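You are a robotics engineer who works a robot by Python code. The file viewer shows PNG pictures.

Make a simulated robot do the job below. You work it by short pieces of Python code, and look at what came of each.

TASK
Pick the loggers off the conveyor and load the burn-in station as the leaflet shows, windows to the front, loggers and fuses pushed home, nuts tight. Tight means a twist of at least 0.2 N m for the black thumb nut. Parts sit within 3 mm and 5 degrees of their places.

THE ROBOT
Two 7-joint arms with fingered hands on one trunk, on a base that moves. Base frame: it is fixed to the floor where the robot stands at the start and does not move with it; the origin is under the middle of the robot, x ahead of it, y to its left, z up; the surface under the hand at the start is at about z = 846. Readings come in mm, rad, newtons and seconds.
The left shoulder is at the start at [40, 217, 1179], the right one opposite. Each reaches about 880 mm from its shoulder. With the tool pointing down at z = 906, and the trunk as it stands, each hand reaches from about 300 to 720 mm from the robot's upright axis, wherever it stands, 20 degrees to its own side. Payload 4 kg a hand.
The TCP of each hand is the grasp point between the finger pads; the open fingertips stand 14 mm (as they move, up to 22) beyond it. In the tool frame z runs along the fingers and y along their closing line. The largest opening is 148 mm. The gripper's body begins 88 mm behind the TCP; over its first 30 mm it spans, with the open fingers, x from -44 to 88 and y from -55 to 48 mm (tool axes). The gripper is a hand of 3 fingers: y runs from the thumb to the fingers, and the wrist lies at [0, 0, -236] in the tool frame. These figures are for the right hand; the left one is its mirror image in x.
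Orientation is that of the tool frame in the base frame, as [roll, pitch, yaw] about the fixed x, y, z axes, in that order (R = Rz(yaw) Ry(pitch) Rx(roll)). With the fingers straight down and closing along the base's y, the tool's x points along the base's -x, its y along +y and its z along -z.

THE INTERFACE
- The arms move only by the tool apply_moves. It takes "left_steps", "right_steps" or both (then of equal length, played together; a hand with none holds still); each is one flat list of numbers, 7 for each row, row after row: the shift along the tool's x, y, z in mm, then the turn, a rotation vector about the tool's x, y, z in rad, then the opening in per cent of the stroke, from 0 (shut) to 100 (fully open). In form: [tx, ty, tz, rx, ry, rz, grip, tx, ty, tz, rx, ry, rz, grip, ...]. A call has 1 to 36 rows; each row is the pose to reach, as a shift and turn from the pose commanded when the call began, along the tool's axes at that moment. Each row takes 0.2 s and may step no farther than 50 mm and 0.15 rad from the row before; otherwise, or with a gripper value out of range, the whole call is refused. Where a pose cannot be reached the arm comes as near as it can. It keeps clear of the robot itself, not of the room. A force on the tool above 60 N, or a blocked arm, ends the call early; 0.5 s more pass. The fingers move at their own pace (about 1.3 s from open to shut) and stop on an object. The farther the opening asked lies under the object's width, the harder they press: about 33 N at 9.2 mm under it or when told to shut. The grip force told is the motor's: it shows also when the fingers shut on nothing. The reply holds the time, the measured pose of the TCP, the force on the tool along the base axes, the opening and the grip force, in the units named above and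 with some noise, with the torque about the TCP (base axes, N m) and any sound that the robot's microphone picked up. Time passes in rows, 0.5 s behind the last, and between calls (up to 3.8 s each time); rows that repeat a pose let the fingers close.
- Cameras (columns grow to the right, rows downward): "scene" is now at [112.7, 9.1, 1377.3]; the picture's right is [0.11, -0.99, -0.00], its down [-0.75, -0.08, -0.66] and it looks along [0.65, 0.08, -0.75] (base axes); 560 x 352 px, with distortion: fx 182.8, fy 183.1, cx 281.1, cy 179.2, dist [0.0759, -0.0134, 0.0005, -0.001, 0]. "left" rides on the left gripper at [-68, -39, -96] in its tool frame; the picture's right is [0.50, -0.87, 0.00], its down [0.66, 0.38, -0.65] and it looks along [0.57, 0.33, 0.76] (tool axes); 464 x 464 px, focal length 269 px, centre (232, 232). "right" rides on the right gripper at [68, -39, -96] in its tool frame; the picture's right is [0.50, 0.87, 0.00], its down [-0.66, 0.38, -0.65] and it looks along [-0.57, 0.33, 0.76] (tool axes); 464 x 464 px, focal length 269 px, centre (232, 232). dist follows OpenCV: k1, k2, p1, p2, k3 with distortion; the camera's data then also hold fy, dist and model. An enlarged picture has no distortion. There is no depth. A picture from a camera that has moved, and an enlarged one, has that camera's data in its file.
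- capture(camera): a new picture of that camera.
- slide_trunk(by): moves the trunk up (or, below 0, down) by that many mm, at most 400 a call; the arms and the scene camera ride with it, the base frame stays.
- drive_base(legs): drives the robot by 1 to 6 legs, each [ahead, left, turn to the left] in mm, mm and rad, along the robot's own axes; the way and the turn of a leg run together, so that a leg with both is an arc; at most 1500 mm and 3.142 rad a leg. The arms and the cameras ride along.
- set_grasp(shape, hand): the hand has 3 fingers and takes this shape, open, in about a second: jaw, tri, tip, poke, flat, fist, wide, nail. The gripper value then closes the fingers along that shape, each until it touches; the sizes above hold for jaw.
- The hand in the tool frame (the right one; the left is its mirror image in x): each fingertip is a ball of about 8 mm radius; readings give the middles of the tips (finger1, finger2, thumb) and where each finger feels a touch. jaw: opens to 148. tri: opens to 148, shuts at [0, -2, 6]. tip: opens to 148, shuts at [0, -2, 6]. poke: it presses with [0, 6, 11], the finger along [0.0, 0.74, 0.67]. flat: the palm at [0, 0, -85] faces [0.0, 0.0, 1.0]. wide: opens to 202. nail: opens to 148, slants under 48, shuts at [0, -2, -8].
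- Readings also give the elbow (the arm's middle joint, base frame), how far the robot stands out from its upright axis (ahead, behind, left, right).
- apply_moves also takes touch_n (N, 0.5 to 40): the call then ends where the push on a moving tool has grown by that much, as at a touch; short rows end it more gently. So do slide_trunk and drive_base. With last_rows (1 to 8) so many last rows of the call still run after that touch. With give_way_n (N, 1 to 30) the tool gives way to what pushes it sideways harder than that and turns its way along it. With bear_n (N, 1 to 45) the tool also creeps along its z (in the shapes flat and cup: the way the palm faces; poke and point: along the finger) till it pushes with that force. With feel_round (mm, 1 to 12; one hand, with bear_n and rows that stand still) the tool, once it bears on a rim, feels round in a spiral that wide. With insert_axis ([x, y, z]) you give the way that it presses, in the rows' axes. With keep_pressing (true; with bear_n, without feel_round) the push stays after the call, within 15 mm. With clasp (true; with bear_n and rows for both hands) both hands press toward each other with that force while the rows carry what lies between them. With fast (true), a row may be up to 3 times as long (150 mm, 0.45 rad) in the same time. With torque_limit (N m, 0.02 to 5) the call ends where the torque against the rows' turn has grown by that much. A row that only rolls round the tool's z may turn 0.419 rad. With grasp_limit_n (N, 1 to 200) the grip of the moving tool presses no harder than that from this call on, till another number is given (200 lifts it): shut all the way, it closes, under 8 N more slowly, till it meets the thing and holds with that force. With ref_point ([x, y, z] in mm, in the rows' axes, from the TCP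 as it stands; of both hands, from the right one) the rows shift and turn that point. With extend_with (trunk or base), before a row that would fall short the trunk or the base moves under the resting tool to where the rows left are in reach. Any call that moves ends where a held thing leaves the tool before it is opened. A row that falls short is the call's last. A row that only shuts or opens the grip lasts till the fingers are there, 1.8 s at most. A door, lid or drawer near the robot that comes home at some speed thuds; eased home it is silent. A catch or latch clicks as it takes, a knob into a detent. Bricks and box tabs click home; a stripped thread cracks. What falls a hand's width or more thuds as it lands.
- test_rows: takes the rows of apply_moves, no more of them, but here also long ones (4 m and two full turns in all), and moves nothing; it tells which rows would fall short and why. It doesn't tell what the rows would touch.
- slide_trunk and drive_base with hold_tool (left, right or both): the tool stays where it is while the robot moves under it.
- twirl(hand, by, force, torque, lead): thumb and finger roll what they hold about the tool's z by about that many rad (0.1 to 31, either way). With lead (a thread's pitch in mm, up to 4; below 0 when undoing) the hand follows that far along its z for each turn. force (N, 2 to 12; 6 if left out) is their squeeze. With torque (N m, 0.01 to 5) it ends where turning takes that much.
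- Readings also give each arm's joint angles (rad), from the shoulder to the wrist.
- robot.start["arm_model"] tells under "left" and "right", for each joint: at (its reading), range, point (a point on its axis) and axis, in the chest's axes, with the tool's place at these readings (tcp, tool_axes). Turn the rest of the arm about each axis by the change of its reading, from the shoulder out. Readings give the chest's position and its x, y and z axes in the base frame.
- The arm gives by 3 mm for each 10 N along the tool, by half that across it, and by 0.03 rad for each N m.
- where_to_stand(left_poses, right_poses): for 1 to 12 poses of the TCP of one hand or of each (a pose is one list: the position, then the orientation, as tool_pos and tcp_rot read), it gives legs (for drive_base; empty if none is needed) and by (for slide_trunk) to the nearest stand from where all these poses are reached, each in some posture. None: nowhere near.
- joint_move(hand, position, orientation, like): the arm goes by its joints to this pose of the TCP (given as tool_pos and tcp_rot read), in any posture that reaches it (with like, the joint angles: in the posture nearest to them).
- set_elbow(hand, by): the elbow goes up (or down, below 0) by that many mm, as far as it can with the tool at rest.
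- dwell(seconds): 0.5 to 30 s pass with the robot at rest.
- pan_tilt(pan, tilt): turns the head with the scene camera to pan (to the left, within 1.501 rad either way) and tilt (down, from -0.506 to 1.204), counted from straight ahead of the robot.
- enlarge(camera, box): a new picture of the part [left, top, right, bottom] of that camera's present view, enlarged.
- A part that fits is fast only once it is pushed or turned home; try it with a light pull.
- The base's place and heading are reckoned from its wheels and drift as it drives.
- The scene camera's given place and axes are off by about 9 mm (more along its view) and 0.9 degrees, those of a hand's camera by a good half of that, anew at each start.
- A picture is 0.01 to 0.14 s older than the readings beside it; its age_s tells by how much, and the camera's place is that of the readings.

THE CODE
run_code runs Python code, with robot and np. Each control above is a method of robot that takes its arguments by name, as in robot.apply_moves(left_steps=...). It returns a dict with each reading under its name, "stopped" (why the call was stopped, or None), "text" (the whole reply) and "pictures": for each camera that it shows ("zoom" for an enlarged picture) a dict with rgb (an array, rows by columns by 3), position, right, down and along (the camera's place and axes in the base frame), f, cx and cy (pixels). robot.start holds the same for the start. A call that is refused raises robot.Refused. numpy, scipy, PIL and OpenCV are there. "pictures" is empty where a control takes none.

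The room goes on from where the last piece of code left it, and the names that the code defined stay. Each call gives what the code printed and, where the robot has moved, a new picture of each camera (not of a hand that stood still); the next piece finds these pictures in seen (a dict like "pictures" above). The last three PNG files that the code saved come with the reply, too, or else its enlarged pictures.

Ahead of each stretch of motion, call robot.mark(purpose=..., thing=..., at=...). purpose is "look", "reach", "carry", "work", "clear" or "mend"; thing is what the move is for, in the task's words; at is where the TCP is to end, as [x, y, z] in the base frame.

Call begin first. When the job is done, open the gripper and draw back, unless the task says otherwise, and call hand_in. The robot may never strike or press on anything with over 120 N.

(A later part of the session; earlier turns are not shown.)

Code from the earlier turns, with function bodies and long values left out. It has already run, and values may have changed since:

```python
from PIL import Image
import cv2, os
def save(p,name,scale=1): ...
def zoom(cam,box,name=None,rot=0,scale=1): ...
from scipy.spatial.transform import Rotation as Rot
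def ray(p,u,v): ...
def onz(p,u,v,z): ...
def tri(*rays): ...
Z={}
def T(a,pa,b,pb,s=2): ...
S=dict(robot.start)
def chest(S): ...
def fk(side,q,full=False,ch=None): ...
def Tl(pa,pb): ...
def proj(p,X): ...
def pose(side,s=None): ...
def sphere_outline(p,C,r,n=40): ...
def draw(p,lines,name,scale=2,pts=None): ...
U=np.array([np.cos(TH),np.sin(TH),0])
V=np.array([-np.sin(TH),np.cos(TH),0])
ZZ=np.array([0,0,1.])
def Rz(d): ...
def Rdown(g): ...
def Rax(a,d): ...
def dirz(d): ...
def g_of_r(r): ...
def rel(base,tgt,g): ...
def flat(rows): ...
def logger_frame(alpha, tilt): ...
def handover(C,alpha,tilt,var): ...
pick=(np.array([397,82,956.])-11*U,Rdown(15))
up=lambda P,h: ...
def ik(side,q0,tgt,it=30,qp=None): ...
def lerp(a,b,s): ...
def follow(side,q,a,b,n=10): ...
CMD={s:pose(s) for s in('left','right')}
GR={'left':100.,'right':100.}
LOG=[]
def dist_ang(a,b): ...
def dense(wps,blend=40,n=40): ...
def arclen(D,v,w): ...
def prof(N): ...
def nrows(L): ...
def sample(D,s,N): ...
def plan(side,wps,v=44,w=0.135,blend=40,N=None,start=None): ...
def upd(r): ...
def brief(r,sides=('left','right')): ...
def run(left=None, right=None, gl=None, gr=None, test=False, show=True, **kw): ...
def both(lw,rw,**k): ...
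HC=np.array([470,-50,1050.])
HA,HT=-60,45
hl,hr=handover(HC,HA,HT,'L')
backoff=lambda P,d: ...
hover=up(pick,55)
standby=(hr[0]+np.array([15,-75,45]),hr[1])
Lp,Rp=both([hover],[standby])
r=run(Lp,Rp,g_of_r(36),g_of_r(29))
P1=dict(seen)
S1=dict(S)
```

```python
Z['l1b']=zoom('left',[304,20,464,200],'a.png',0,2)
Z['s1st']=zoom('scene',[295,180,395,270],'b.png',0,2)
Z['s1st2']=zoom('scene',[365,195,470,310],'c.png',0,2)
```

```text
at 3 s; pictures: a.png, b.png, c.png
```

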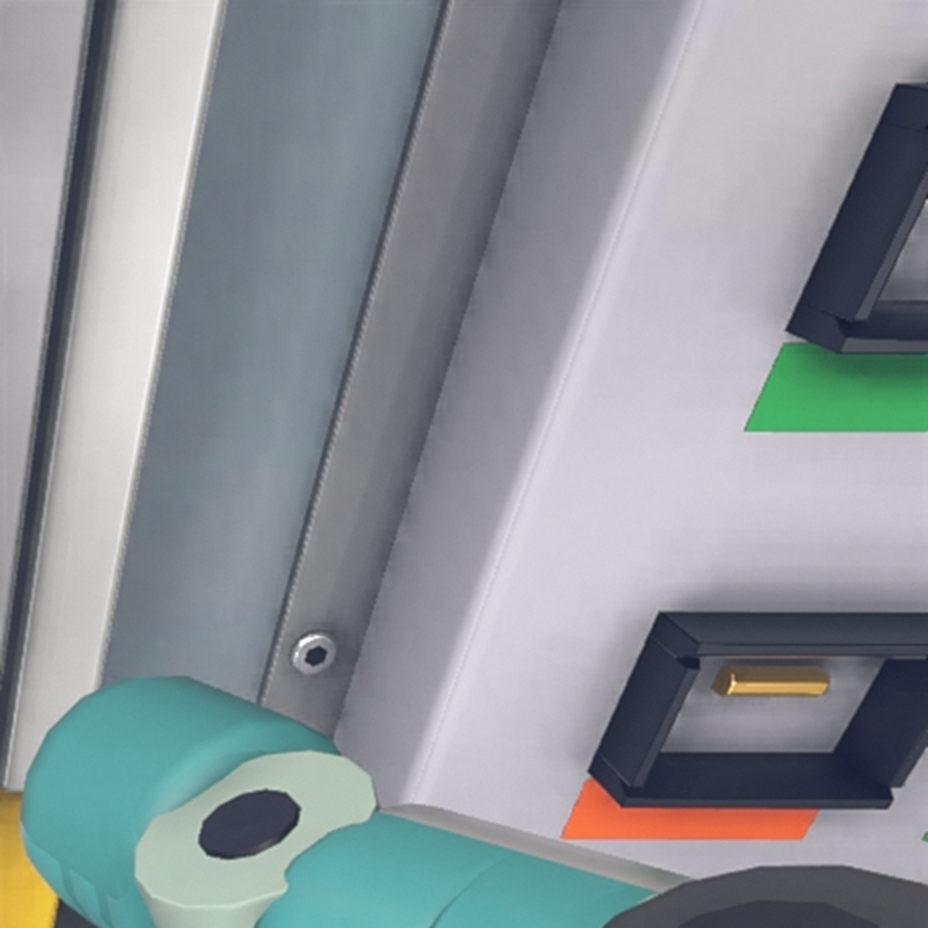

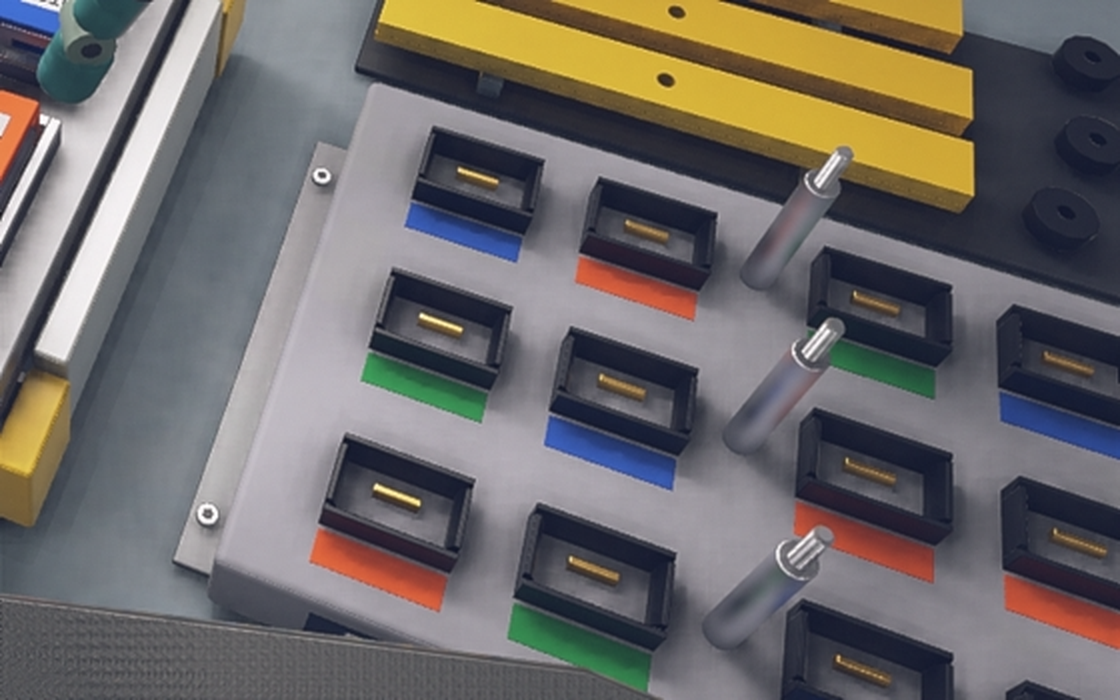

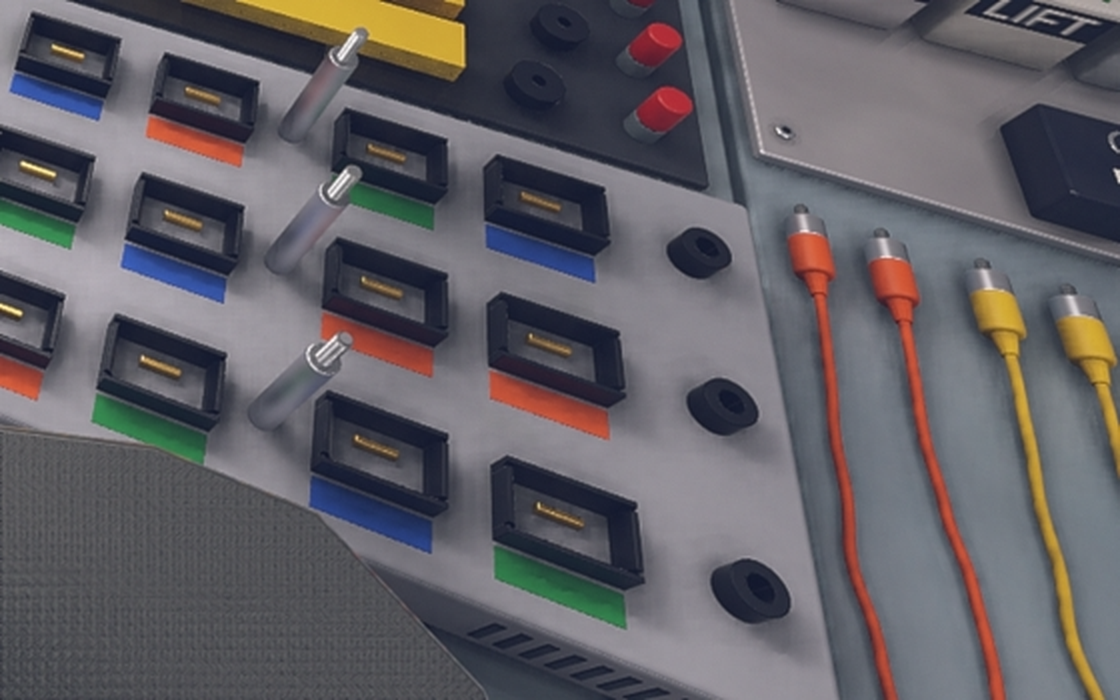

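```python
from scipy.optimize import least_squares
OBS=[]  # (image key, point id, u, v)
def subpix(p,u,v,w=3):
    g=cv2.cvtColor(p['rgb'],cv2.COLOR_RGB2GRAY).astype(np.float32)
    c=cv2.cornerSubPix(g,np.array([[[u-.5,v-.5]]],np.float32),(w,w),(-1,-1),(3,40,0.01))[0,0]+.5
    return c if np.hypot(c[0]-u,c[1]-v)<1.2 else np.array([u,v])
def add(key,d,s=2):
    global OBS
    OBS=[o for o in OBS if not(o[0]==key and o[1] in d)]
    for k,(u,v) in d.items(): OBS.append((key,k,(u+.5)/s,(v+.5)/s))
add('s1st',dict(b0L=(404,226),b0R=(517,261),b1L=(575,280),b1R=(695,320),b2R=(935,399),m0L=(361,380),m0R=(481,421),m1L=(544,444),m1R=(673,489),m2R=(934,582),f0L=(310,561),f0R=(440,611),f1L=(507,638),flB=(321,175),flF=(207,514),studb=(845,152),studm=(835,325),studf=(824,534),hole1=(666,79),hole2=(677,12),nut1=(1067,212),nut2=(1097,140),nut3=(1092,58)))
add('s1st2',dict(b3L=(486,246),b3R=(596,282),m2L=(321,336),m2R=(433,376),m3L=(490,397),m3R=(609,439),f2L=(310,505),f2R=(432,553),f3L=(495,578),f3R=(627,629),b2R=(433,229),f1L=(92,419)))
add('r_st',dict(b0L=(437,674),b0R=(363,583),b1L=(323,531),b1R=(236,422),b2L=(145,307),b2R=(34,166),m0R=(581,408),m1L=(543,345),m1R=(461,210),m2L=(375,66),f0L=(902,331),f0R=(847,195),f1L=(813,117),studb=(153,550),studm=(426,301)))
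add('r_tr',dict(b2L=(874,228),b2R=(779,107),b3L=(723,37),hole1=(725,588),hole2=(657,651),hole3=(594,718),nut1=(380,266),nut2=(274,336),nut3=(209,435)))
add('s_st',dict(hole3=(486,11)))
add('r1a',dict(b0L=(517,272),b0R=(352,129),b1L=(247,37),m0L=(648,13),s1BR=(765,757)))
add('r1b',dict(s1BR=(284,369),s1BL=(515,493),s2BR=(543,510),s2BL=(672,579),s3BR=(689,588),c0bBR=(497,252),c0bBL=(528,278),c0bTL=(488,351),c0bTR=(453,324)))
add('r1c',dict(s1FR=(522,271),s1FL=(726,686),c0fBR=(542,578),c0fBL=(577,632),c0fTL=(526,725),c0fTR=(487,675)))
add('l1',dict(s1FR=(577,535),flF=(842,367),c0fTL=(369,229),c0fTR=(503,229),c0fBR=(498,376),c0fBL=(378,376)))
add('l1b',dict(flF=(315,655),m0L=(744,431),f0L=(561,838),f0R=(801,838)))
add('l_cv',dict(s1BR=(711,91),s1BL=(129,260),s2BR=(40,286),s1FR=(643,766),s1FL=(254,838),s2FR=(193,849),flB=(882,123),flF=(792,588),c0fTL=(548,657),c0fTR=(623,645),c0fBR=(619,710),c0fBL=(549,722),c0bTL=(564,328),c0bTR=(660,306),c0bBR=(654,407),c0bBL=(562,427)))
add('s_cv',dict(s1BR=(815,210),s2BR=(537,129),s1FR=(655,548),s1FL=(367,441),s2FR=(322,423),s2FL=(74,330),s3FR=(34,315),s3BR=(290,58),flB=(932,398),flF=(839,672),c0fTL=(636,337),c0fTR=(679,350),c0fBR=(658,391),c0fBL=(613,377),c0bTL=(718,195),c0bTR=(756,205),c0bBR=(738,238),c0bBL=(699,227)))
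add('s1',dict(s1FR=(527,670),s1FL=(211,552),s2FR=(163,533),s1BR=(704,299),flB=(830,506),c0fTL=(506,436),c0fTR=(560,453),c0fBR=(536,501),c0fBL=(481,483)))
CAMN={'s':0,'l':1,'r':2}
CAL=np.zeros((3,6))
def corr(p,c):
    # c: shift (right,down,along) in mm and turn in rad, in the camera's own axes
    M=np.c_[p['right'],p['down'],p['along']];u_,_,vt=np.linalg.svd(M);M=u_@vt
    M2=M@Rot.from_rotvec(c[3:]).as_matrix();q=dict(p)
    q['position']=np.array(p['position'])+M@c[:3];q['right'],q['down'],q['along']=M2.T
    return q
def cz(key,cal=None): return corr(Z[key],(CAL if cal is None else cal)[CAMN[key[0]]])
import re
def group(k):
    if re.fullmatch(r'[bmf]\d[LR]',k): return 'deck'
    if re.fullmatch(r's\d[BF][LR]',k): return 'pallet'
    if re.fullmatch(r'c\d[bf][BT][LR]',k): return 'win'
    for g in('stud','hole','nut','fl'):
        if k.startswith(g): return g
EXTRA=[]
def BA(verbose=True):
    global CAL,PT,GZ,COV
    ids=sorted({o[1] for o in OBS});ids=[i for i in ids if len({tuple(np.round(Z[o[0]]['position']/5)) for o in OBS if o[1]==i})>1]
    obs=[o for o in OBS if o[1] in ids];keys=sorted({o[0] for o in obs})
    X0=np.array([tri(*[ray(cz(o[0]),o[2],o[3]) for o in obs if o[1]==i])[0] for i in ids])
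    gs=sorted({group(i) for i in ids if group(i)});g0=[np.mean([X0[j,2] for j,i in enumerate(ids) if group(i)==g]) for g in gs]
    byk={k:([ids.index(o[1]) for o in obs if o[0]==k],np.array([o[2:] for o in obs if o[0]==k])) for k in keys}
    gi=[(j,gs.index(group(i))) for j,i in enumerate(ids) if group(i)]
    def res(x):
        cal=x[:18].reshape(3,6);g=x[18:18+len(gs)];X=x[18+len(gs):].reshape(-1,3)
        out=[((proj(cz(k,cal),X[byk[k][0]])-byk[k][1])/0.5).ravel() for k in keys]
        out.append((cal/np.array([[6,6,9,.01,.01,.01],[3,3,5,.006,.006,.006],[3,3,5,.006,.006,.006]])).ravel())
        out.append(np.array([(X[j,2]-g[k])/0.15 for j,k in gi]))
        for f in EXTRA: out.append(f(cal,dict(zip(ids,X)),dict(zip(gs,g))))
        return np.concatenate(out)
    s=least_squares(res,np.r_[CAL.ravel(),g0,X0.ravel()],loss='soft_l1',f_scale=2,x_scale='jac')
    CAL=s.x[:18].reshape(3,6);GZ=dict(zip(gs,s.x[18:18+len(gs)]));PT=dict(zip(ids,s.x[18+len(gs):].reshape(-1,3)))
    COV=np.sqrt(np.diag(np.linalg.inv(s.jac.T@s.jac)))
    if verbose:
        sc=np.array([1,1,1,57.3,57.3,57.3]);print(CAL*sc);print(COV[:18].reshape(3,6)*sc);print({k:round(v,2) for k,v in GZ.items()},COV[18:18+len(gs)])
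        for k in keys:
            e=proj(cz(k),np.array([PT[ids[j]] for j in byk[k][0]]))-byk[k][1]
            print(k,'rms',np.sqrt((e**2).mean()).round(2),'mean',e.mean(0),[(ids[j],x.round(1).tolist()) for j,x in zip(byk[k][0],e) if np.abs(x).max()>1.3])
BA()
for k,X in PT.items(): print(k,X,'uv',round(X@U,2),round(X@V,2))
```

```text
[[-8.13  7.38 -1.12 -0.19  0.08 -0.31]
 [ 4.72  3.54  1.74 -0.21 -0.52 -0.31]
 [ 3.63 -7.85  0.04  0.32 -0.24  0.23]]
[[1.13 1.49 1.7  0.1  0.12 0.07]
 [0.87 1.05 1.07 0.09 0.08 0.1 ]
 [0.94 1.11 0.82 0.1  0.1  0.08]]
{'deck': np.float64(884.92), 'fl': np.float64(846.43), 'hole': np.float64(870.94), 'nut': np.float64(860.04), 'pallet': np.float64(922.14), 'stud': np.float64(968.2), 'win': np.float64(952.11)} [1.13 1.31 1.49 1.79 1.02 1.02 0.95]
l1 rms 0.22 mean [-0.01  0.07] []
l1b rms 0.2 mean [ 0.11 -0.12] []
l_cv rms 0.62 mean [-0.12 -0.03] [('c0fTR', [1.1, -1.4]), ('c0bBR', [-2.0, -0.3])]
r1a rms 0.14 mean [0.05 0.07] []
r1b rms 0.43 mean [0.17 0.07] []
r1c rms 6.4 mean [-1.76 -3.21] [('s1FL', [-10.2, -19.6])]
r_st rms 0.21 mean [-0.01  0.01] []
r_tr rms 0.18 mean [ 0.01 -0.05] []
s1 rms 0.91 mean [-0.43  0.06] [('c0fTR', [-2.5, 0.0]), ('c0fBR', [-2.6, -0.6])]
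s1st rms 0.29 mean [-0.06 -0.04] []
s1st2 rms 0.41 mean [0.2  0.35] []
s_cv rms 0.45 mean [ 0.14 -0.1 ] []
s_st rms 0.0 mean [ 0. -0.] []
b0L [423.78 -82.13 884.9 ] uv 430.6 30.35
b0R [ 412.8  -124.52  884.95] uv 430.96 -13.43
b1L [ 406.93 -145.94  884.92] uv 430.84 -35.65
b1R [ 395.53 -188.29  884.94] uv 430.79 -79.5
b2R [ 373.68 -269.04  884.92] uv 430.58 -163.16
b3L [ 368.  -290.7  884.9] uv 430.7 -185.55
c0bBL [482.95  70.43 952.01] uv 448.26 193.02
c0bBR [477.63  50.21 952.37] uv 448.36 172.12
c0bTL [506.77  64.29 951.97] uv 472.86 193.26
c0bTR [500.81  43.74 952.14] uv 472.43 171.87
c0fBL [391.36  96.42 952.14] uv 353.07 194.43
c0fBR [386.04  75.9  952.14] uv 353.24 173.22
c0fTL [415.05  90.32 952.08] uv 377.53 194.67
c0fTR [409.58  69.61 952.07] uv 377.61 173.25
f0L [288.57 -46.11 884.87] uv 290.67 30.15
f0R [277.41 -88.12 884.92] uv 290.76 -13.32
f1L [ 271.83 -109.75  884.88] uv 290.97 -35.65
flB [470.41 -55.06 846.42] uv 468.64 68.57
flF [315.83 -13.82 846.45] uv 308.64 68.39
hole1 [ 521.86 -201.56  870.93] uv 556.24 -59.62
hole2 [ 562.11 -212.21  870.95] uv 597.88 -59.5
hole3 [ 607.89 -220.61  870.94] uv 644.27 -55.76
m0L [356.06 -64.11 884.9 ] uv 360.52 30.23
m0R [ 344.93 -106.22  884.95] uv 360.66 -13.32
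m1L [ 339.09 -127.81  884.92] uv 360.62 -35.7
m1R [ 327.91 -170.17  884.95] uv 360.78 -79.5
m2L [ 317.4  -208.95  884.92] uv 360.67 -119.68
nut1 [ 479.39 -360.97  860.05] uv 556.48 -224.6
nut2 [ 519.63 -386.73  860.02] uv 602.02 -239.06
nut3 [ 567.14 -400.03  860.03] uv 651.35 -239.61
s1BL [565.76 150.75 922.1 ] uv 507.47 292.05
s1BR [529.46  15.45 922.1 ] uv 507.42 151.96
s1FL [365.57 205.13 922.24] uv 300.02 292.76
s1FR [328.93  69.16 922.16] uv 299.82 151.94
s2BR [572.13 173.88 922.12] uv 507.63 316.04
s2FR [371.68 227.53 922.14] uv 300.13 315.98
s3BR [613.98 331.49 922.11] uv 507.27 479.1
studb [ 416.94 -214.64  968.21] uv 458.29 -99.41
studm [ 349.4  -196.5   968.18] uv 388.35 -99.37
at 3 s; pictures: none, as the robot has not moved
```

```python
OBS=[o for o in OBS if not(o[0]=='r1c' and o[1]=='s1FL') and not(o[0]=='s1' and o[1].startswith('c0f'))]
add('r1c',dict(s2FR=(726,686)))
BA()
def tipsW(side,s):
    t,R=pose(side,s);return [t+R@np.array(f) for f in s[side+'_fingertips']]
for key,sides,nm in(('l1',['left'],'a.png'),('r1b',['right','left'],'b.png'),('s1r',['right'],'c.png')):
    p=cz(key);draw(p,[sphere_outline(p,c,9) for s_ in sides for c in tipsW(s_,S1)],nm)
```

```text
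[[-8.09  7.44 -1.38 -0.11  0.04 -0.27]
 [ 3.81  3.71  1.27 -0.26 -0.48 -0.27]
 [ 3.45 -8.47 -0.    0.14 -0.12  0.34]]
[[1.1  1.51 1.73 0.1  0.12 0.07]
 [0.85 1.08 1.06 0.09 0.08 0.1 ]
 [0.89 1.13 0.84 0.1  0.09 0.07]]
{'deck': np.float64(885.77), 'fl': np.float64(847.32), 'hole': np.float64(872.01), 'nut': np.float64(861.44), 'pallet': np.float64(922.91), 'stud': np.float64(968.65), 'win': np.float64(952.88)} [1.13 1.3  1.48 1.75 1.01 1.01 0.95]
l1 rms 0.24 mean [-0.03  0.06] []
l1b rms 0.19 mean [ 0.14 -0.1 ] []
l_cv rms 0.58 mean [-0.12 -0.02] [('s1FR', [-1.3, -0.0]), ('c0fTR', [0.7, -1.3]), ('c0bBR', [-1.8, -0.3])]
r1a rms 0.18 mean [0.05 0.1 ] []
r1b rms 0.38 mean [ 0.1  -0.05] []
r1c rms 0.45 mean [-0.16  0.01] []
r_st rms 0.19 mean [-0.01 -0.02] []
r_tr rms 0.16 mean [0.02 0.01] []
s1 rms 0.28 mean [0.14 0.19] []
s1st rms 0.29 mean [-0.06 -0.03] []
s1st2 rms 0.38 mean [0.23 0.27] []
s_cv rms 0.42 mean [ 0.03 -0.13] []
s_st rms 0.06 mean [0.01 0.09] []
at 3 s; pictures: a.png, b.png, c.png
```

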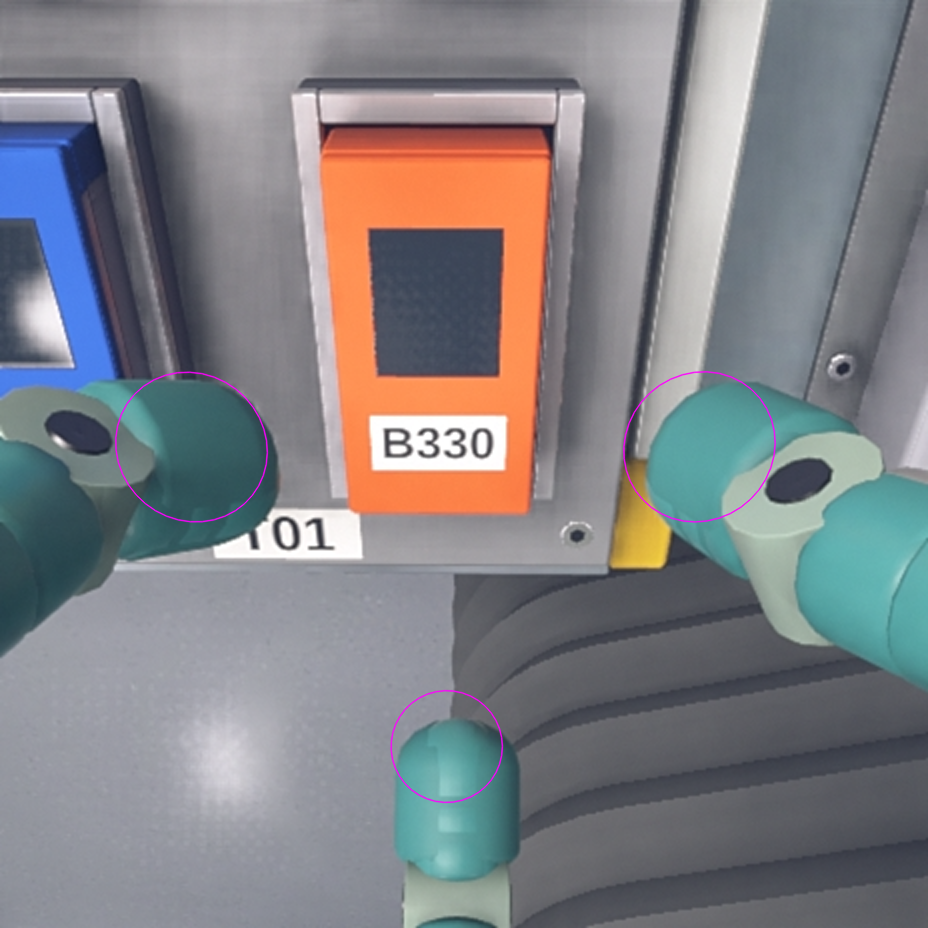

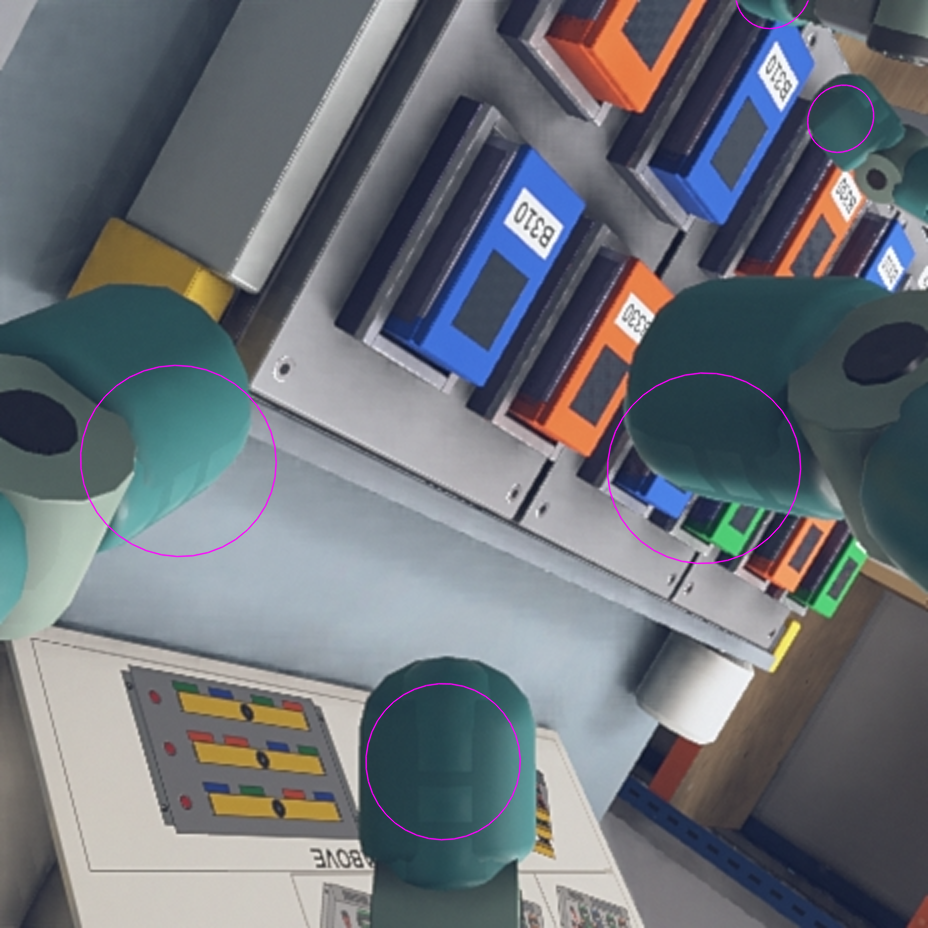

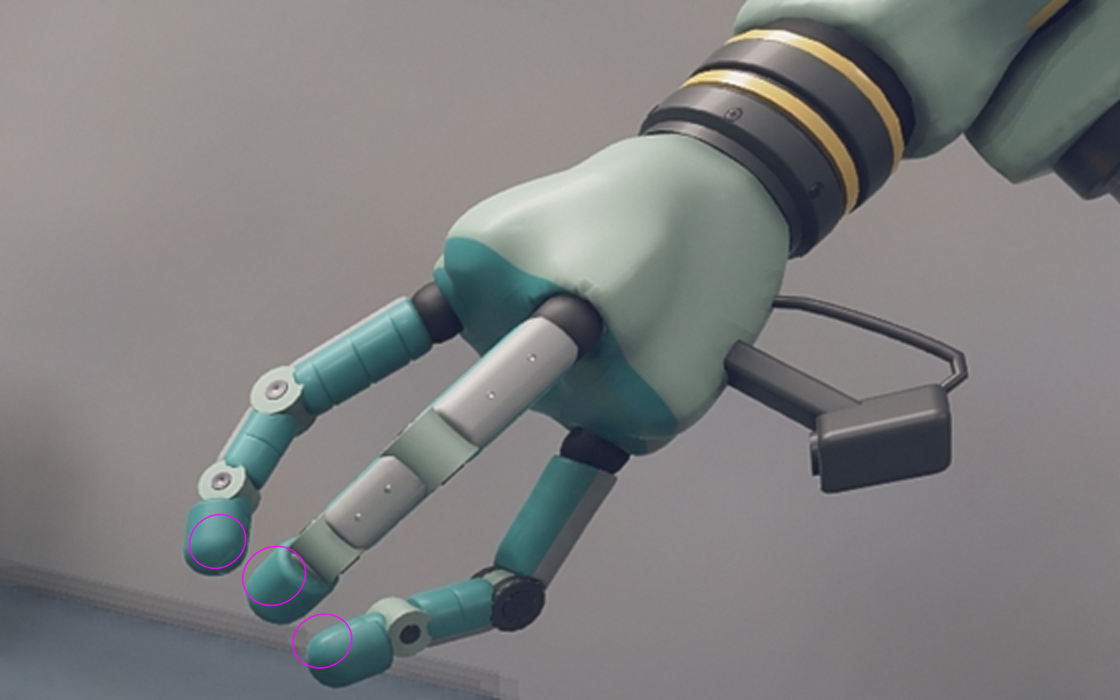

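```python
Z['l0']=robot.start['pictures']['left'];Z['r0']=robot.start['pictures']['right']
Z['s1l']=zoom('scene',[238,160,305,210])
ST={}  # image key -> readings (and station id)
for k in Z: ST[k]=(1,S1) if k[1]=='1' else (0,robot.start)
def teal_edges(p,c,rad=17):
    hsv=cv2.cvtColor(cv2.GaussianBlur(p['rgb'],(0,0),0.7),cv2.COLOR_RGB2HSV).astype(float)
    m=((hsv[...,0]>80)&(hsv[...,0]<97)&(hsv[...,1]>85)).astype(np.uint8)
    m=cv2.morphologyEx(m,cv2.MORPH_CLOSE,np.ones((3,3)));m=cv2.morphologyEx(m,cv2.MORPH_OPEN,np.ones((3,3)))
    cs,_=cv2.findContours(m,cv2.RETR_EXTERNAL,cv2.CHAIN_APPROX_NONE)
    out=[];img=cv2.GaussianBlur(p['rgb'].astype(np.float32),(0,0),0.6)
    from scipy.ndimage import map_coordinates
    for C in cs:
        C=C[:,0].astype(float)
        if len(C)<30: continue
        for i in range(0,len(C),3):
            q=C[i];o,d=ray(p,*(q+.5))
            if np.linalg.norm(np.cross(c-o,d))>rad or min(q)<4 or q[0]>m.shape[1]-5 or q[1]>m.shape[0]-5: continue
            t=C[(i+3)%len(C)]-C[i-3];n=np.array([-t[1],t[0]])/max(np.linalg.norm(t),1e-6)
            s=np.arange(-2.5,2.6,.25);xy=q+np.outer(s,n)
            v=np.array([map_coordinates(img[...,j],[xy[:,1],xy[:,0]],order=1) for j in range(3)]).T
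            g=np.linalg.norm(np.diff(v,axis=0),axis=1)**2
            out.append(q+n*np.sum(g*(s[1:]+s[:-1])/2)/g.sum()+.5)
    return np.array(out)
def rays(p,uv):
    d=np.outer((uv[:,0]-p['cx'])/p['f'],p['right'])+np.outer((uv[:,1]-p['cy'])/p['f'],p['down'])+p['along']
    return np.array(p['position']),d/np.linalg.norm(d,axis=1)[:,None]
def capsule(o,d,c,ax):
    # distance of rays from the half line c - s*ax, s>=0
    w=c-o;wp=w-d*(d@w)[:,None];ap=ax-d*(d@ax)[:,None]
    s=np.maximum((wp*ap).sum(1)/(ap*ap).sum(1),0)
    return np.linalg.norm(wp-ap*s[:,None],axis=1),s
def tipgeom(side,s,i,beta,delta=0,p=None):
    t,R=pose(side,s);f=np.array(s[side+'_fingertips'][i],float)
    az=np.round((np.degrees(np.arctan2(f[1],f[0]))-30)/120)*120+30;e=dirz(az)
    rr=np.mean([np.hypot(*x[:2]) for x in s[side+'_fingertips']]);f=e*rr+[0,0,5.8]
    if p is not None: t,R=p
    ax=np.cos(beta)*ZZ-np.sin(beta)*e
    return t+R@(f+ax*delta),R@ax
FING=[]
for key,side,ii in(('l1','left',[0,1,2]),('r1b','right',[0,1,2]),('s1r','right',[0,1,2]),('r1c','left',[0,1,2]),('s1l','left',[0,1,2]),('l0','left',[0,1,2]),('r0','right',[0,1,2])):
    p=Z[key] if key[0]==side[0] else cz(key);allp=[]
    for i in ii:
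        c,ax=tipgeom(side,ST[key][1],i,0.4 if ST[key][0] else 0)
        uv=teal_edges(p,c,19)
        if len(uv)==0: continue
        dd,s=capsule(*rays(p,uv),c,ax);uv=uv[s<4]
        FING.append([key,side,i,uv]);allp+=list(uv)
    draw(p,[],'f_'+key+'.png',1,pts=None)
    im=cv2.resize(p['rgb'],None,fx=1,fy=1).copy()
    for q in allp: cv2.circle(im,(int(q[0]),int(q[1])),1,(255,0,0),-1)
    Z[key]['dbg']=im
def tile(ims,name,n=3):
    h=max(i.shape[0] for i in ims);w=max(i.shape[1] for i in ims);o=np.zeros((h*((len(ims)+n-1)//n),w*n,3),np.uint8)
    for j,i in enumerate(ims): o[j//n*h:j//n*h+i.shape[0],j%n*w:j%n*w+i.shape[1]]=i
    Image.fromarray(o).save(name)
for f in os.listdir('.'):
    if f.startswith('f_'): os.remove(f)
tile([Z[k]['dbg'] for k in('l1','r1b','s1r','r1c','s1l','l0','r0')],'a.png')
```

```text
at 3 s; pictures: a.png
```

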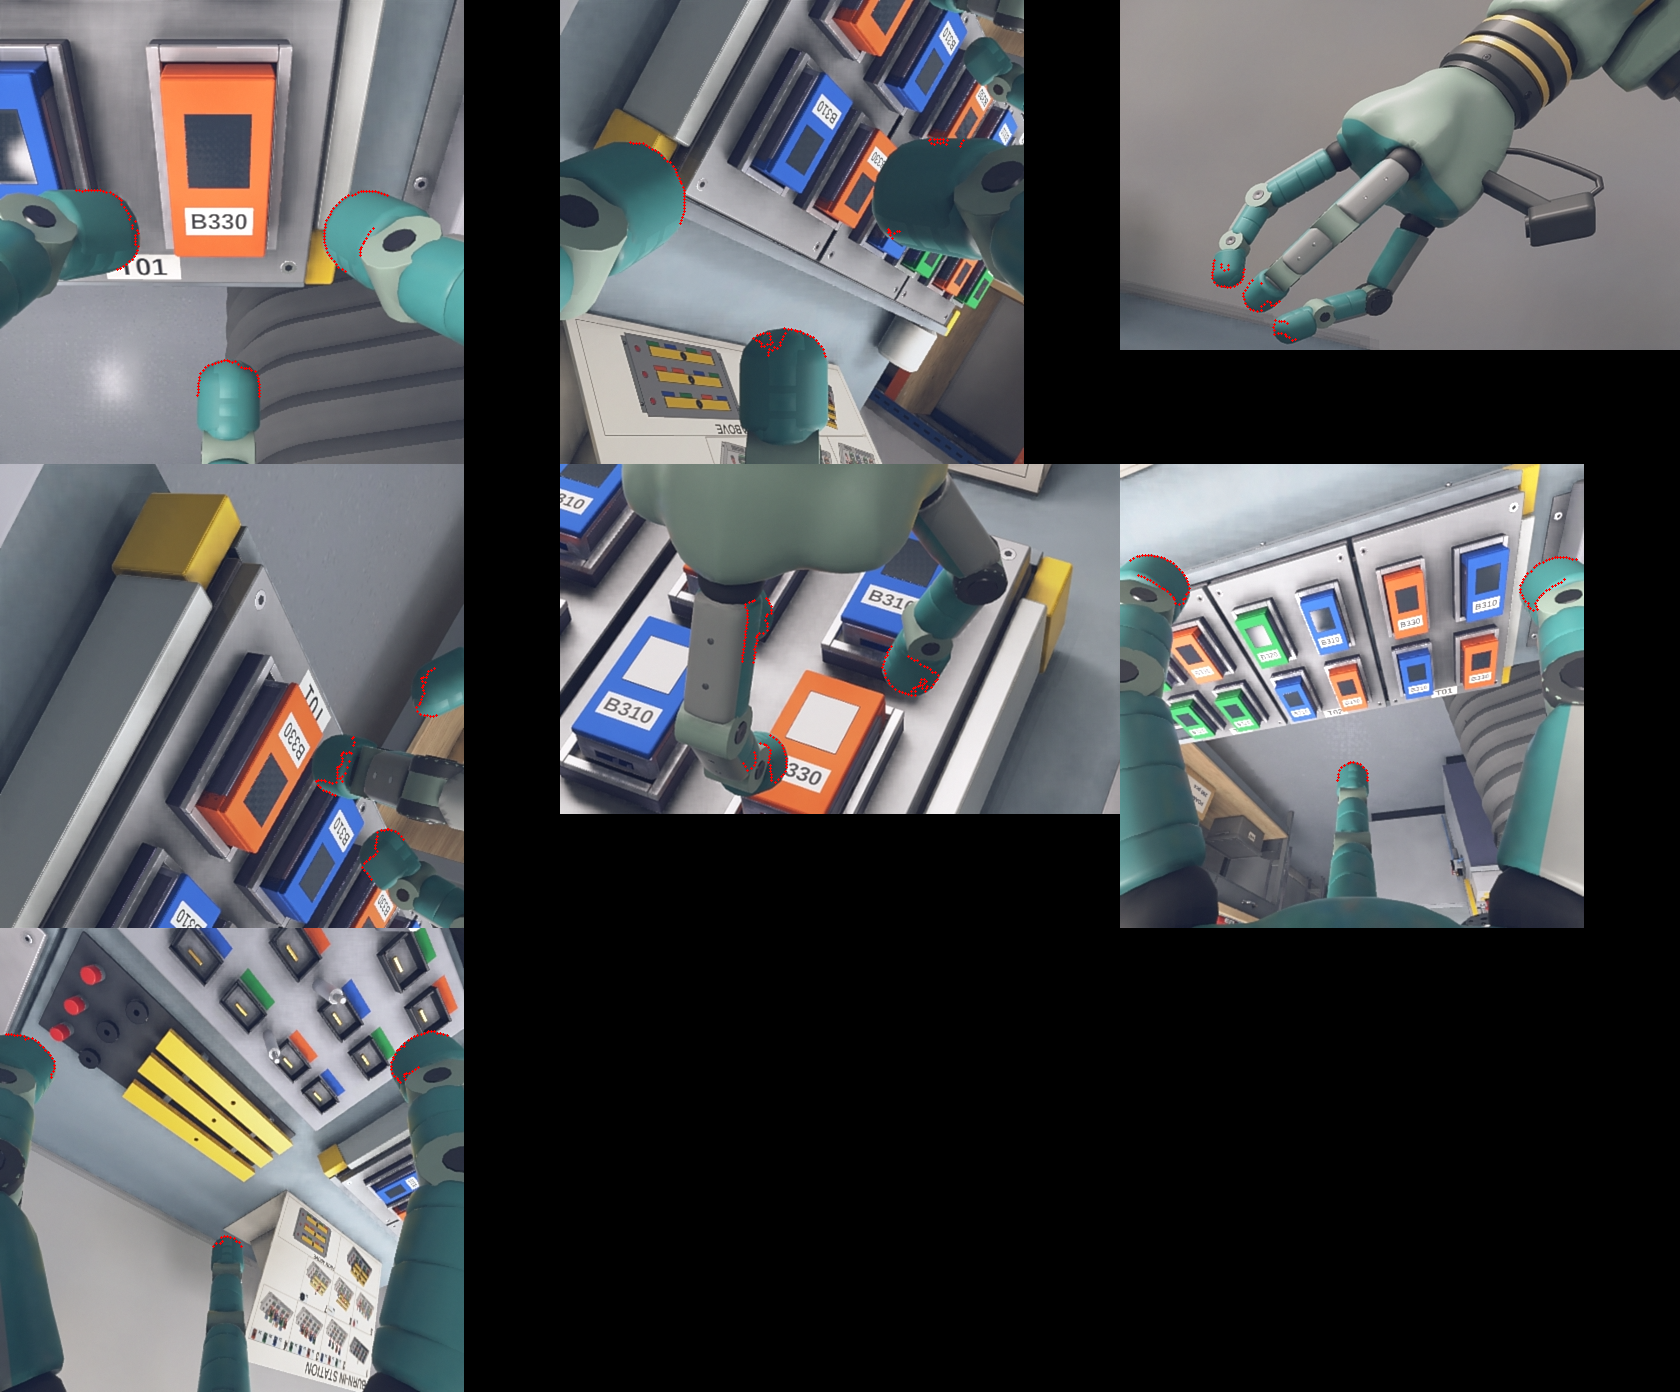

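```python
FING=[]
def addf(key,side,i,pts): FING.append([key,side,i,(np.array(pts,float)+.5)/2])
addf('l1','left',0,[(130,380),(190,380),(225,386),(255,408),(272,440),(279,475),(272,510),(255,531),(215,543),(150,556)])
addf('l1','left',2,[(810,401),(752,383),(715,385),(675,407),(652,443),(647,475),(655,510),(690,545),(735,573)])
addf('l1','left',1,[(395,840),(396,775),(408,742),(435,724),(457,720),(480,724),(506,742),(519,775),(520,840)])
addf('r1b','right',2,[(40,311),(105,286),(150,285),(190,300),(226,333),(246,372),(250,420),(236,460),(205,490),(130,535)])
addf('r1b','right',0,[(800,277),(730,277),(690,286),(655,318),(632,365),(625,405),(635,450),(665,478),(720,498),(790,513)])
addf('r1b','right',1,[(360,820),(360,735),(373,695),(405,667),(447,657),(490,668),(522,697),(535,737),(536,820)])
addf('s1r','right',1,[(186,515),(184,550),(192,569),(213,576),(236,570),(248,548),(252,515)])
addf('s1r','right',0,[(275,548),(253,570),(247,592),(255,612),(280,624),(305,617),(330,598)])
addf('s1r','right',2,[(360,616),(325,630),(309,648),(308,668),(322,684),(345,687),(380,674)])
addf('r1c','left',1,[(910,370),(860,394),(834,420),(825,455),(833,490),(858,505),(900,494)])
addf('r1c','left',2,[(690,541),(655,549),(633,573),(625,605),(632,640),(660,660),(700,669)])
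addf('r1c','left',0,[(790,733),(765,731),(738,743),(722,768),(722,795),(738,822),(760,848)])
addf('l0','left',0,[(0,215),(30,188),(65,182),(100,192),(128,220),(138,260),(125,293)])
addf('l0','left',2,[(928,200),(895,187),(860,191),(828,215),(812,252),(817,285)])
addf('l0','left',1,[(435,650),(437,620),(447,602),(464,596),(483,602),(494,620),(497,650)])
addf('r0','right',2,[(0,213),(40,213),(75,226),(100,252),(113,285),(103,308)])
addf('r0','right',0,[(928,232),(900,215),(865,209),(825,221),(795,250),(783,285),(788,315)])
addf('r0','right',1,[(423,670),(425,640),(436,621),(454,615),(472,621),(484,640),(486,670)])
def nomcam(side):
    sg=1 if side=='right' else -1
    e=np.array([sg*np.cos(np.pi/6),-0.5,0]);a=np.arccos(0.7562)
    along=-e*np.sin(a)+ZZ*np.cos(a);right=np.array([0.5,sg*np.cos(np.pi/6),0]);down=np.cross(along,right)
    return np.array([sg*67.6,-39.0,-95.6]),np.c_[right,down,along]
def tcp_from(p,side):
    o,M=nomcam(side);Mw=np.c_[p['right'],p['down'],p['along']];u_,_,vt=np.linalg.svd(Mw);R=u_@vt@M.T
    return np.array(p['position'])-R@o,R
HP={0:{s:tcp_from(robot.start['pictures'][s],s) for s in('left','right')},1:{s:tcp_from(P1[s],s) for s in('left','right')}}
def shiftpose(P,n): return P[0]+n[:3],Rot.from_rotvec(n[3:]).as_matrix()@P[1]
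def camat(p,c,n,piv):
    q=corr(p,c);Rn=Rot.from_rotvec(n[3:]).as_matrix()
    q['position']=piv+n[:3]+Rn@(q['position']-piv)
    for k in('right','down','along'): q[k]=Rn@q[k]
    return q
SIDE={'l':'left','r':'right'}
FP=np.array([10,0,0,0,.4,.4,.4,.4,.4,.4])
def BA(verbose=True,sp=0.7,sr=0.002):
    global CAL,PT,GZ,COV,NZ,FP
    ids=sorted({o[1] for o in OBS});ids=[i for i in ids if len({tuple(np.round(Z[o[0]]['position']/5)) for o in OBS if o[1]==i})>1]
    obs=[o for o in OBS if o[1] in ids];keys=sorted({o[0] for o in obs})
    X0=np.array([tri(*[ray(cz(o[0]),o[2],o[3]) for o in obs if o[1]==i])[0] for i in ids])
    gs=sorted({group(i) for i in ids if group(i)});g0=[np.mean([X0[j,2] for j,i in enumerate(ids) if group(i)==g]) for g in gs]
    byk={k:([ids.index(o[1]) for o in obs if o[0]==k],np.array([o[2:] for o in obs if o[0]==k])) for k in keys}
    gi=[(j,gs.index(group(i))) for j,i in enumerate(ids) if group(i)]
    nk=sorted({(k[0],ST[k][0]) for k in keys+[f[0] for f in FING]});nn=len(nk)
    sig=np.array([[sp]*3+[sr]*3 if k[0]!='s' else [.3]*3+[.0005]*3 for k in nk])
    def cam(k,cal,N):
        st=ST[k][0];piv=HP[st][SIDE[k[0]]][0] if k[0]!='s' else np.array(Z[k]['position'])
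        return camat(Z[k],cal[CAMN[k[0]]],N[nk.index((k[0],st))],piv)
    def split(x): return x[:18].reshape(3,6),x[18:28],x[28:28+6*nn].reshape(nn,6),x[28+6*nn:28+6*nn+len(gs)],x[28+6*nn+len(gs):].reshape(-1,3)
    def fres(cal,fp,N):
        o=[]
        for key,side,i,uv in FING:
            st=ST[key][0];b=fp[2+(i==2)] if st==0 else fp[4+(i==2)+2*(side=='right')]
            c,ax=tipgeom(side,ST[key][1],i,b,fp[1],shiftpose(HP[st][side],N[nk.index((side[0],st))]))
            o.append(capsule(*rays(cam(key,cal,N),uv),c,ax)[0]-fp[0])
        return o
    def res(x):
        cal,fp,N,g,X=split(x)
        out=[((proj(cam(k,cal,N),X[byk[k][0]])-byk[k][1])/0.4).ravel() for k in keys]
        out.append((cal/np.array([[6,6,9,.01,.01,.01],[3,3,5,.006,.006,.006],[3,3,5,.006,.006,.006]])).ravel())
        out.append(np.array([(X[j,2]-g[k])/0.15 for j,k in gi]));out.append((N/sig).ravel())
        out+= [e/0.7 for e in fres(cal,fp,N)];out.append(fp[2:]-.3)
        for f in EXTRA: out.append(f(cal,dict(zip(ids,X)),dict(zip(gs,g))))
        return np.concatenate(out)
    s=least_squares(res,np.r_[CAL.ravel(),FP,np.zeros(6*nn),g0,X0.ravel()],loss='soft_l1',f_scale=2,x_scale='jac',max_nfev=25)
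    CAL,FP,N,g,X=split(s.x);GZ=dict(zip(gs,g));PT=dict(zip(ids,X));NZ=dict(zip(nk,N))
    COV=np.sqrt(np.diag(np.linalg.inv(s.jac.T@s.jac)))
    if verbose:
        sc=np.array([1,1,1,57.3,57.3,57.3]);print(CAL*sc);print(COV[:18].reshape(3,6)*sc);print({k:round(float(v),2) for k,v in GZ.items()},'fp',FP)
        for k in nk: print(k,NZ[k]*sc)
        for k in keys:
            e=proj(cam(k,CAL,N),X[byk[k][0]])-byk[k][1]
            print(k,'rms',np.sqrt((e**2).mean()).round(2),[(ids[j],x.round(1).tolist()) for j,x in zip(byk[k][0],e) if np.abs(x).max()>1.3],end='; ')
        print();print([(f[0],f[2],round(float(np.sqrt((e**2).mean())),2)) for f,e in zip(FING,fres(CAL,FP,N))])
import time;t0=time.time();BA();print(time.time()-t0)
for k in('b0L','b3L','f0L','c0fBL','c0fBR','c0fTL','c0fTR','studb'): X=PT[k];print(k,X,'uv',round(X@U,2),round(X@V,2))
```

```text
[[-7.03  1.92  3.69 -0.14 -0.18 -0.5 ]
 [-1.2   2.57  0.77 -0.22  0.06 -0.35]
 [ 3.11 -2.16  3.53  0.18  0.03  0.11]]
[[1.21 0.96 1.27 0.09 0.11 0.08]
 [0.37 0.41 0.59 0.12 0.13 0.11]
 [0.32 0.35 0.55 0.1  0.11 0.09]]
{'deck': 889.33, 'fl': 851.23, 'hole': 875.4, 'nut': 864.87, 'pallet': 925.92, 'stud': 971.57, 'win': 955.59} fp [ 9.96 -3.01 -0.01  0.13  0.75  0.59  0.98 24.61  0.3   0.3 ]
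('l', 0) [-0.38 -0.65  0.35  0.17 -0.04 -0.11]
('l', 1) [ 1.45 -1.62  0.22 -0.12  0.08  0.09]
('r', 0) [ 0.5   0.61 -0.58  0.05 -0.05 -0.  ]
('r', 1) [-1.81  1.43  0.   -0.04  0.04  0.02]
('s', 0) [-0.04  0.07  0.08  0.01 -0.   -0.01]
('s', 1) [ 0.04 -0.05 -0.09 -0.01  0.    0.01]
l1 rms 0.18 []; l1b rms 0.17 []; l_cv rms 0.53 [('c0bBR', [-1.5, -0.2])]; r1a rms 0.23 []; r1b rms 0.35 []; r1c rms 0.42 []; r_st rms 0.2 []; r_tr rms 0.15 []; s1 rms 0.26 []; s1st rms 0.3 []; s1st2 rms 0.37 []; s_cv rms 0.37 []; s_st rms 0.06 []; 
[('l1', 0, 0.37), ('l1', 2, 0.54), ('l1', 1, 0.23), ('r1b', 2, 4.58), ('r1b', 0, 0.4), ('r1b', 1, 0.42), ('s1r', 1, 1.03), ('s1r', 0, 0.99), ('s1r', 2, 4.52), ('r1c', 1, 0.41), ('r1c', 2, 0.74), ('r1c', 0, 0.21), ('l0', 0, 0.63), ('l0', 2, 1.1), ('l0', 1, 0.53), ('r0', 2, 0.4), ('r0', 0, 0.5), ('r0', 1, 0.24)]
31.24353003501892
b0L [429.16 -79.1  889.32] uv 435.01 34.67
b3L [ 374.84 -286.    889.3 ] uv 436.09 -179.24
f0L [295.1  -44.17 889.25] uv 296.47 33.71
c0fBL [396.39  97.89 955.66] uv 357.54 197.15
c0fBR [391.25  77.77 955.66] uv 357.79 176.38
c0fTL [419.69  92.07 955.54] uv 381.56 197.55
c0fTR [414.42  71.78 955.52] uv 381.73 176.59
studb [ 422.91 -210.72  971.58] uv 463.03 -94.08
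at 3 s; pictures: none, as the robot has not moved
```

```python
FP=np.array([10,-3,0,0.1,.7,.6,.8,.7,.3,.3]);BA()
for k in('b0L','b3L','m0L','f0L','c0fBL','c0fBR','c0fTL','c0fTR','studb','s1FR','s1BR','s1FL'): X=PT[k];print(k,X,'uv',round(X@U,2),round(X@V,2))
for st,s_ in((0,robot.start),(1,S1)):
    for side in('left','right'): print(st,side,HP[st][side][0],pose(side,s_)[0],np.degrees(Rot.from_matrix(HP[st][side][1]@pose(side,s_)[1].T).as_rotvec()),'fk',fk(side,s_[side+'_joint angles'],ch=chest(s_))[0])
print(CMD['left'][0],CMD['right'][0])
```

```text
[[-7.64  1.59  0.45 -0.14 -0.15 -0.48]
 [-0.99  3.42 -1.18 -0.25 -0.04 -0.4 ]
 [ 3.25 -1.43  1.32  0.19 -0.02  0.12]]
[[1.2  0.95 1.26 0.09 0.11 0.08]
 [0.37 0.43 0.62 0.12 0.13 0.11]
 [0.3  0.37 0.6  0.1  0.1  0.09]]
{'deck': 889.45, 'fl': 851.16, 'hole': 875.47, 'nut': 864.7, 'pallet': 926.39, 'stud': 972.25, 'win': 956.21} fp [10.25 -4.68  0.1   0.22  0.66  0.53  0.89  0.58  0.3   0.3 ]
('l', 0) [-0.1  -0.08  0.41  0.14 -0.03 -0.12]
('l', 1) [ 0.92 -1.26 -0.08 -0.11  0.06  0.07]
('r', 0) [ 0.49 -0.18 -0.66  0.01 -0.04 -0.01]
('r', 1) [-1.82  1.82  0.3   0.01  0.05  0.03]
('s', 0) [-0.04  0.05  0.11  0.01 -0.   -0.01]
('s', 1) [ 0.04 -0.03 -0.11 -0.01  0.    0.01]
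l1 rms 0.18 []; l1b rms 0.17 []; l_cv rms 0.52 [('c0bBR', [-1.6, -0.2])]; r1a rms 0.19 []; r1b rms 0.35 []; r1c rms 0.42 []; r_st rms 0.2 []; r_tr rms 0.16 []; s1 rms 0.24 []; s1st rms 0.29 []; s1st2 rms 0.37 []; s_cv rms 0.38 []; s_st rms 0.06 []; 
[('l1', 0, 0.55), ('l1', 2, 0.4), ('l1', 1, 0.26), ('r1b', 2, 0.4), ('r1b', 0, 0.34), ('r1b', 1, 0.21), ('s1r', 1, 0.43), ('s1r', 0, 0.65), ('s1r', 2, 0.61), ('r1c', 1, 0.43), ('r1c', 2, 0.54), ('r1c', 0, 0.34), ('l0', 0, 0.97), ('l0', 2, 1.21), ('l0', 1, 0.63), ('r0', 2, 0.25), ('r0', 0, 0.48), ('r0', 1, 0.27)]
b0L [428.85 -79.51 889.43] uv 434.81 34.2
b3L [ 374.09 -287.44  889.43] uv 435.74 -180.82
m0L [361.42 -61.7  889.39] uv 365.07 33.94
f0L [294.09 -44.33 889.38] uv 295.54 33.3
c0fBL [395.98  98.41 956.29] uv 357.01 197.54
c0fBR [390.8   78.15 956.29] uv 357.26 176.64
c0fTL [419.44  92.53 956.16] uv 381.2 197.94
c0fTR [414.13  72.1  956.14] uv 381.36 176.83
studb [ 422.43 -211.71  972.26] uv 462.83 -95.16
s1FR [333.95  70.93 926.43] uv 304.21 154.95
s1BR [533.9   18.34 926.3 ] uv 510.96 155.9
s1FL [369.32 206.2  926.35] uv 303.36 294.76
0 left [ 566.46  165.45 1122.86] [ 566.3  164.8 1123.5] [-0.04 -0.02  0.07] fk [ 560.63  166.76 1126.  ]
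0 right [ 430.95 -259.68 1132.59] [ 431.9 -260.9 1133.9] [0.13 0.07 0.14] fk [ 426.11 -259.88 1135.36]
1 left [ 384.48   87.47 1011.95] [ 385.2   85.7 1011.5] [-0.02  0.03 -0.06] fk [ 379.66   86.88 1015.09]
1 right [ 496.75 -140.91 1114.41] [ 496.3 -141.3 1114.2] [ 0.09 -0.    0.07] fk [ 490.73 -140.3  1117.26]
[ 386.37   84.85 1011.  ] [ 497.93 -140.4  1114.8 ]
at 3 s; pictures: none, as the robot has not moved
```

```python
def czn(k):
    st=ST[k][0];n=NZ.get((k[0],st),np.zeros(6));piv=HP[st][SIDE[k[0]]][0] if k[0]!='s' else np.array(Z[k]['position'])
    return camat(Z[k],CAL[CAMN[k[0]]],n,piv)
def uvz(X): return np.array([X@U,X@V,X[2]])
def xyz(a): return a[0]*U+a[1]*V+a[2]*ZZ
def OZ(k,p,z): return uvz(onz(czn(k),(p[0]+.5)/2,(p[1]+.5)/2,z))
def TT(*a):
    X,e=tri(*[ray(czn(a[i]),(a[i+1][0]+.5)/2,(a[i+1][1]+.5)/2) for i in range(0,len(a),2)]);return uvz(X),round(max(e),2)
for n,p in dict(TL=(321,156),TR=(551,156),BR=(530,513),BL=(349,513)).items(): print(n,OZ('l1',p,956))
print('nest TR',TT('l1',(585,91),'r1c',(370,699)),'nest TL',TT('l1',(292,91),'r1c',(458,794)),'nest BR',TT('l1',(553,497),'r1c',(541,384)))
print('cap lower TR',TT('l1',(545,127),'r1c',(394,685)))
print('face TR',TT('l1',(551,156),'r1c',(443,699)),'BR',TT('l1',(530,513),'r1c',(590,438)))
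print('sock b0 rim BL',TT('r1a',(467,433),'s1st',(432,127),'r_st',(340,773)),'FL',TT('r1a',(519,334),'r_st',(412,720)),'BR',TT('r1a',(264,300),'r_st',(251,673),'s1st',(545,160)))
print('floor f0',OZ('l1b',(660,752),889.4),OZ('l1b',(835,752),889.4))
for n,p in dict(BL=(661,613),FL=(621,806),FR=(891,806)).items(): print('f0 rim',n,OZ('l1b',p,902))
print('gold b0',TT('r1a',(386,327),'s1st',(478,177),'r_st',(322,698)))
Z['r1d']=zoom('right',[55,25,145,115],'a.png',0,2);ST['r1d']=(1,S1)
Z['r1e']=zoom('right',[230,55,305,140],'b.png',0,2);ST['r1e']=(1,S1)
```

```text
TL [391.52 204.57 956.  ]
TR [391.76 169.97 956.  ]
BR [329.05 169.32 956.  ]
BL [328.74 204.66 956.  ]
nest TR (array([398.51, 164.07, 940.44]), 0.94) nest TL (array([397.16, 210.58, 939.44]), 0.07) nest BR (array([322.98, 163.15, 940.  ]), 0.02)
cap lower TR (array([392.45, 169.8 , 939.55]), 0.15)
face TR (array([391.8 , 169.9 , 954.01]), 0.49) BR (array([328.68, 169.25, 954.71]), 0.37)
sock b0 rim BL (array([476.09,  34.94, 901.85]), 0.26) FL (array([448.63,  36.27, 899.61]), 0.08) BR (array([477.59, -12.17, 898.05]), 2.58)
floor f0 [312.76  23.07 889.4 ] [313.02  -7.24 889.4 ]
f0 rim BL [342.45  42.5  902.  ]
f0 rim FL [309.26  34.36 902.  ]
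f0 rim FR [309.65 -11.   902.  ]
gold b0 (array([465.75,  12.34, 893.07]), 0.31)
at 3 s; pictures: a.png, b.png
```

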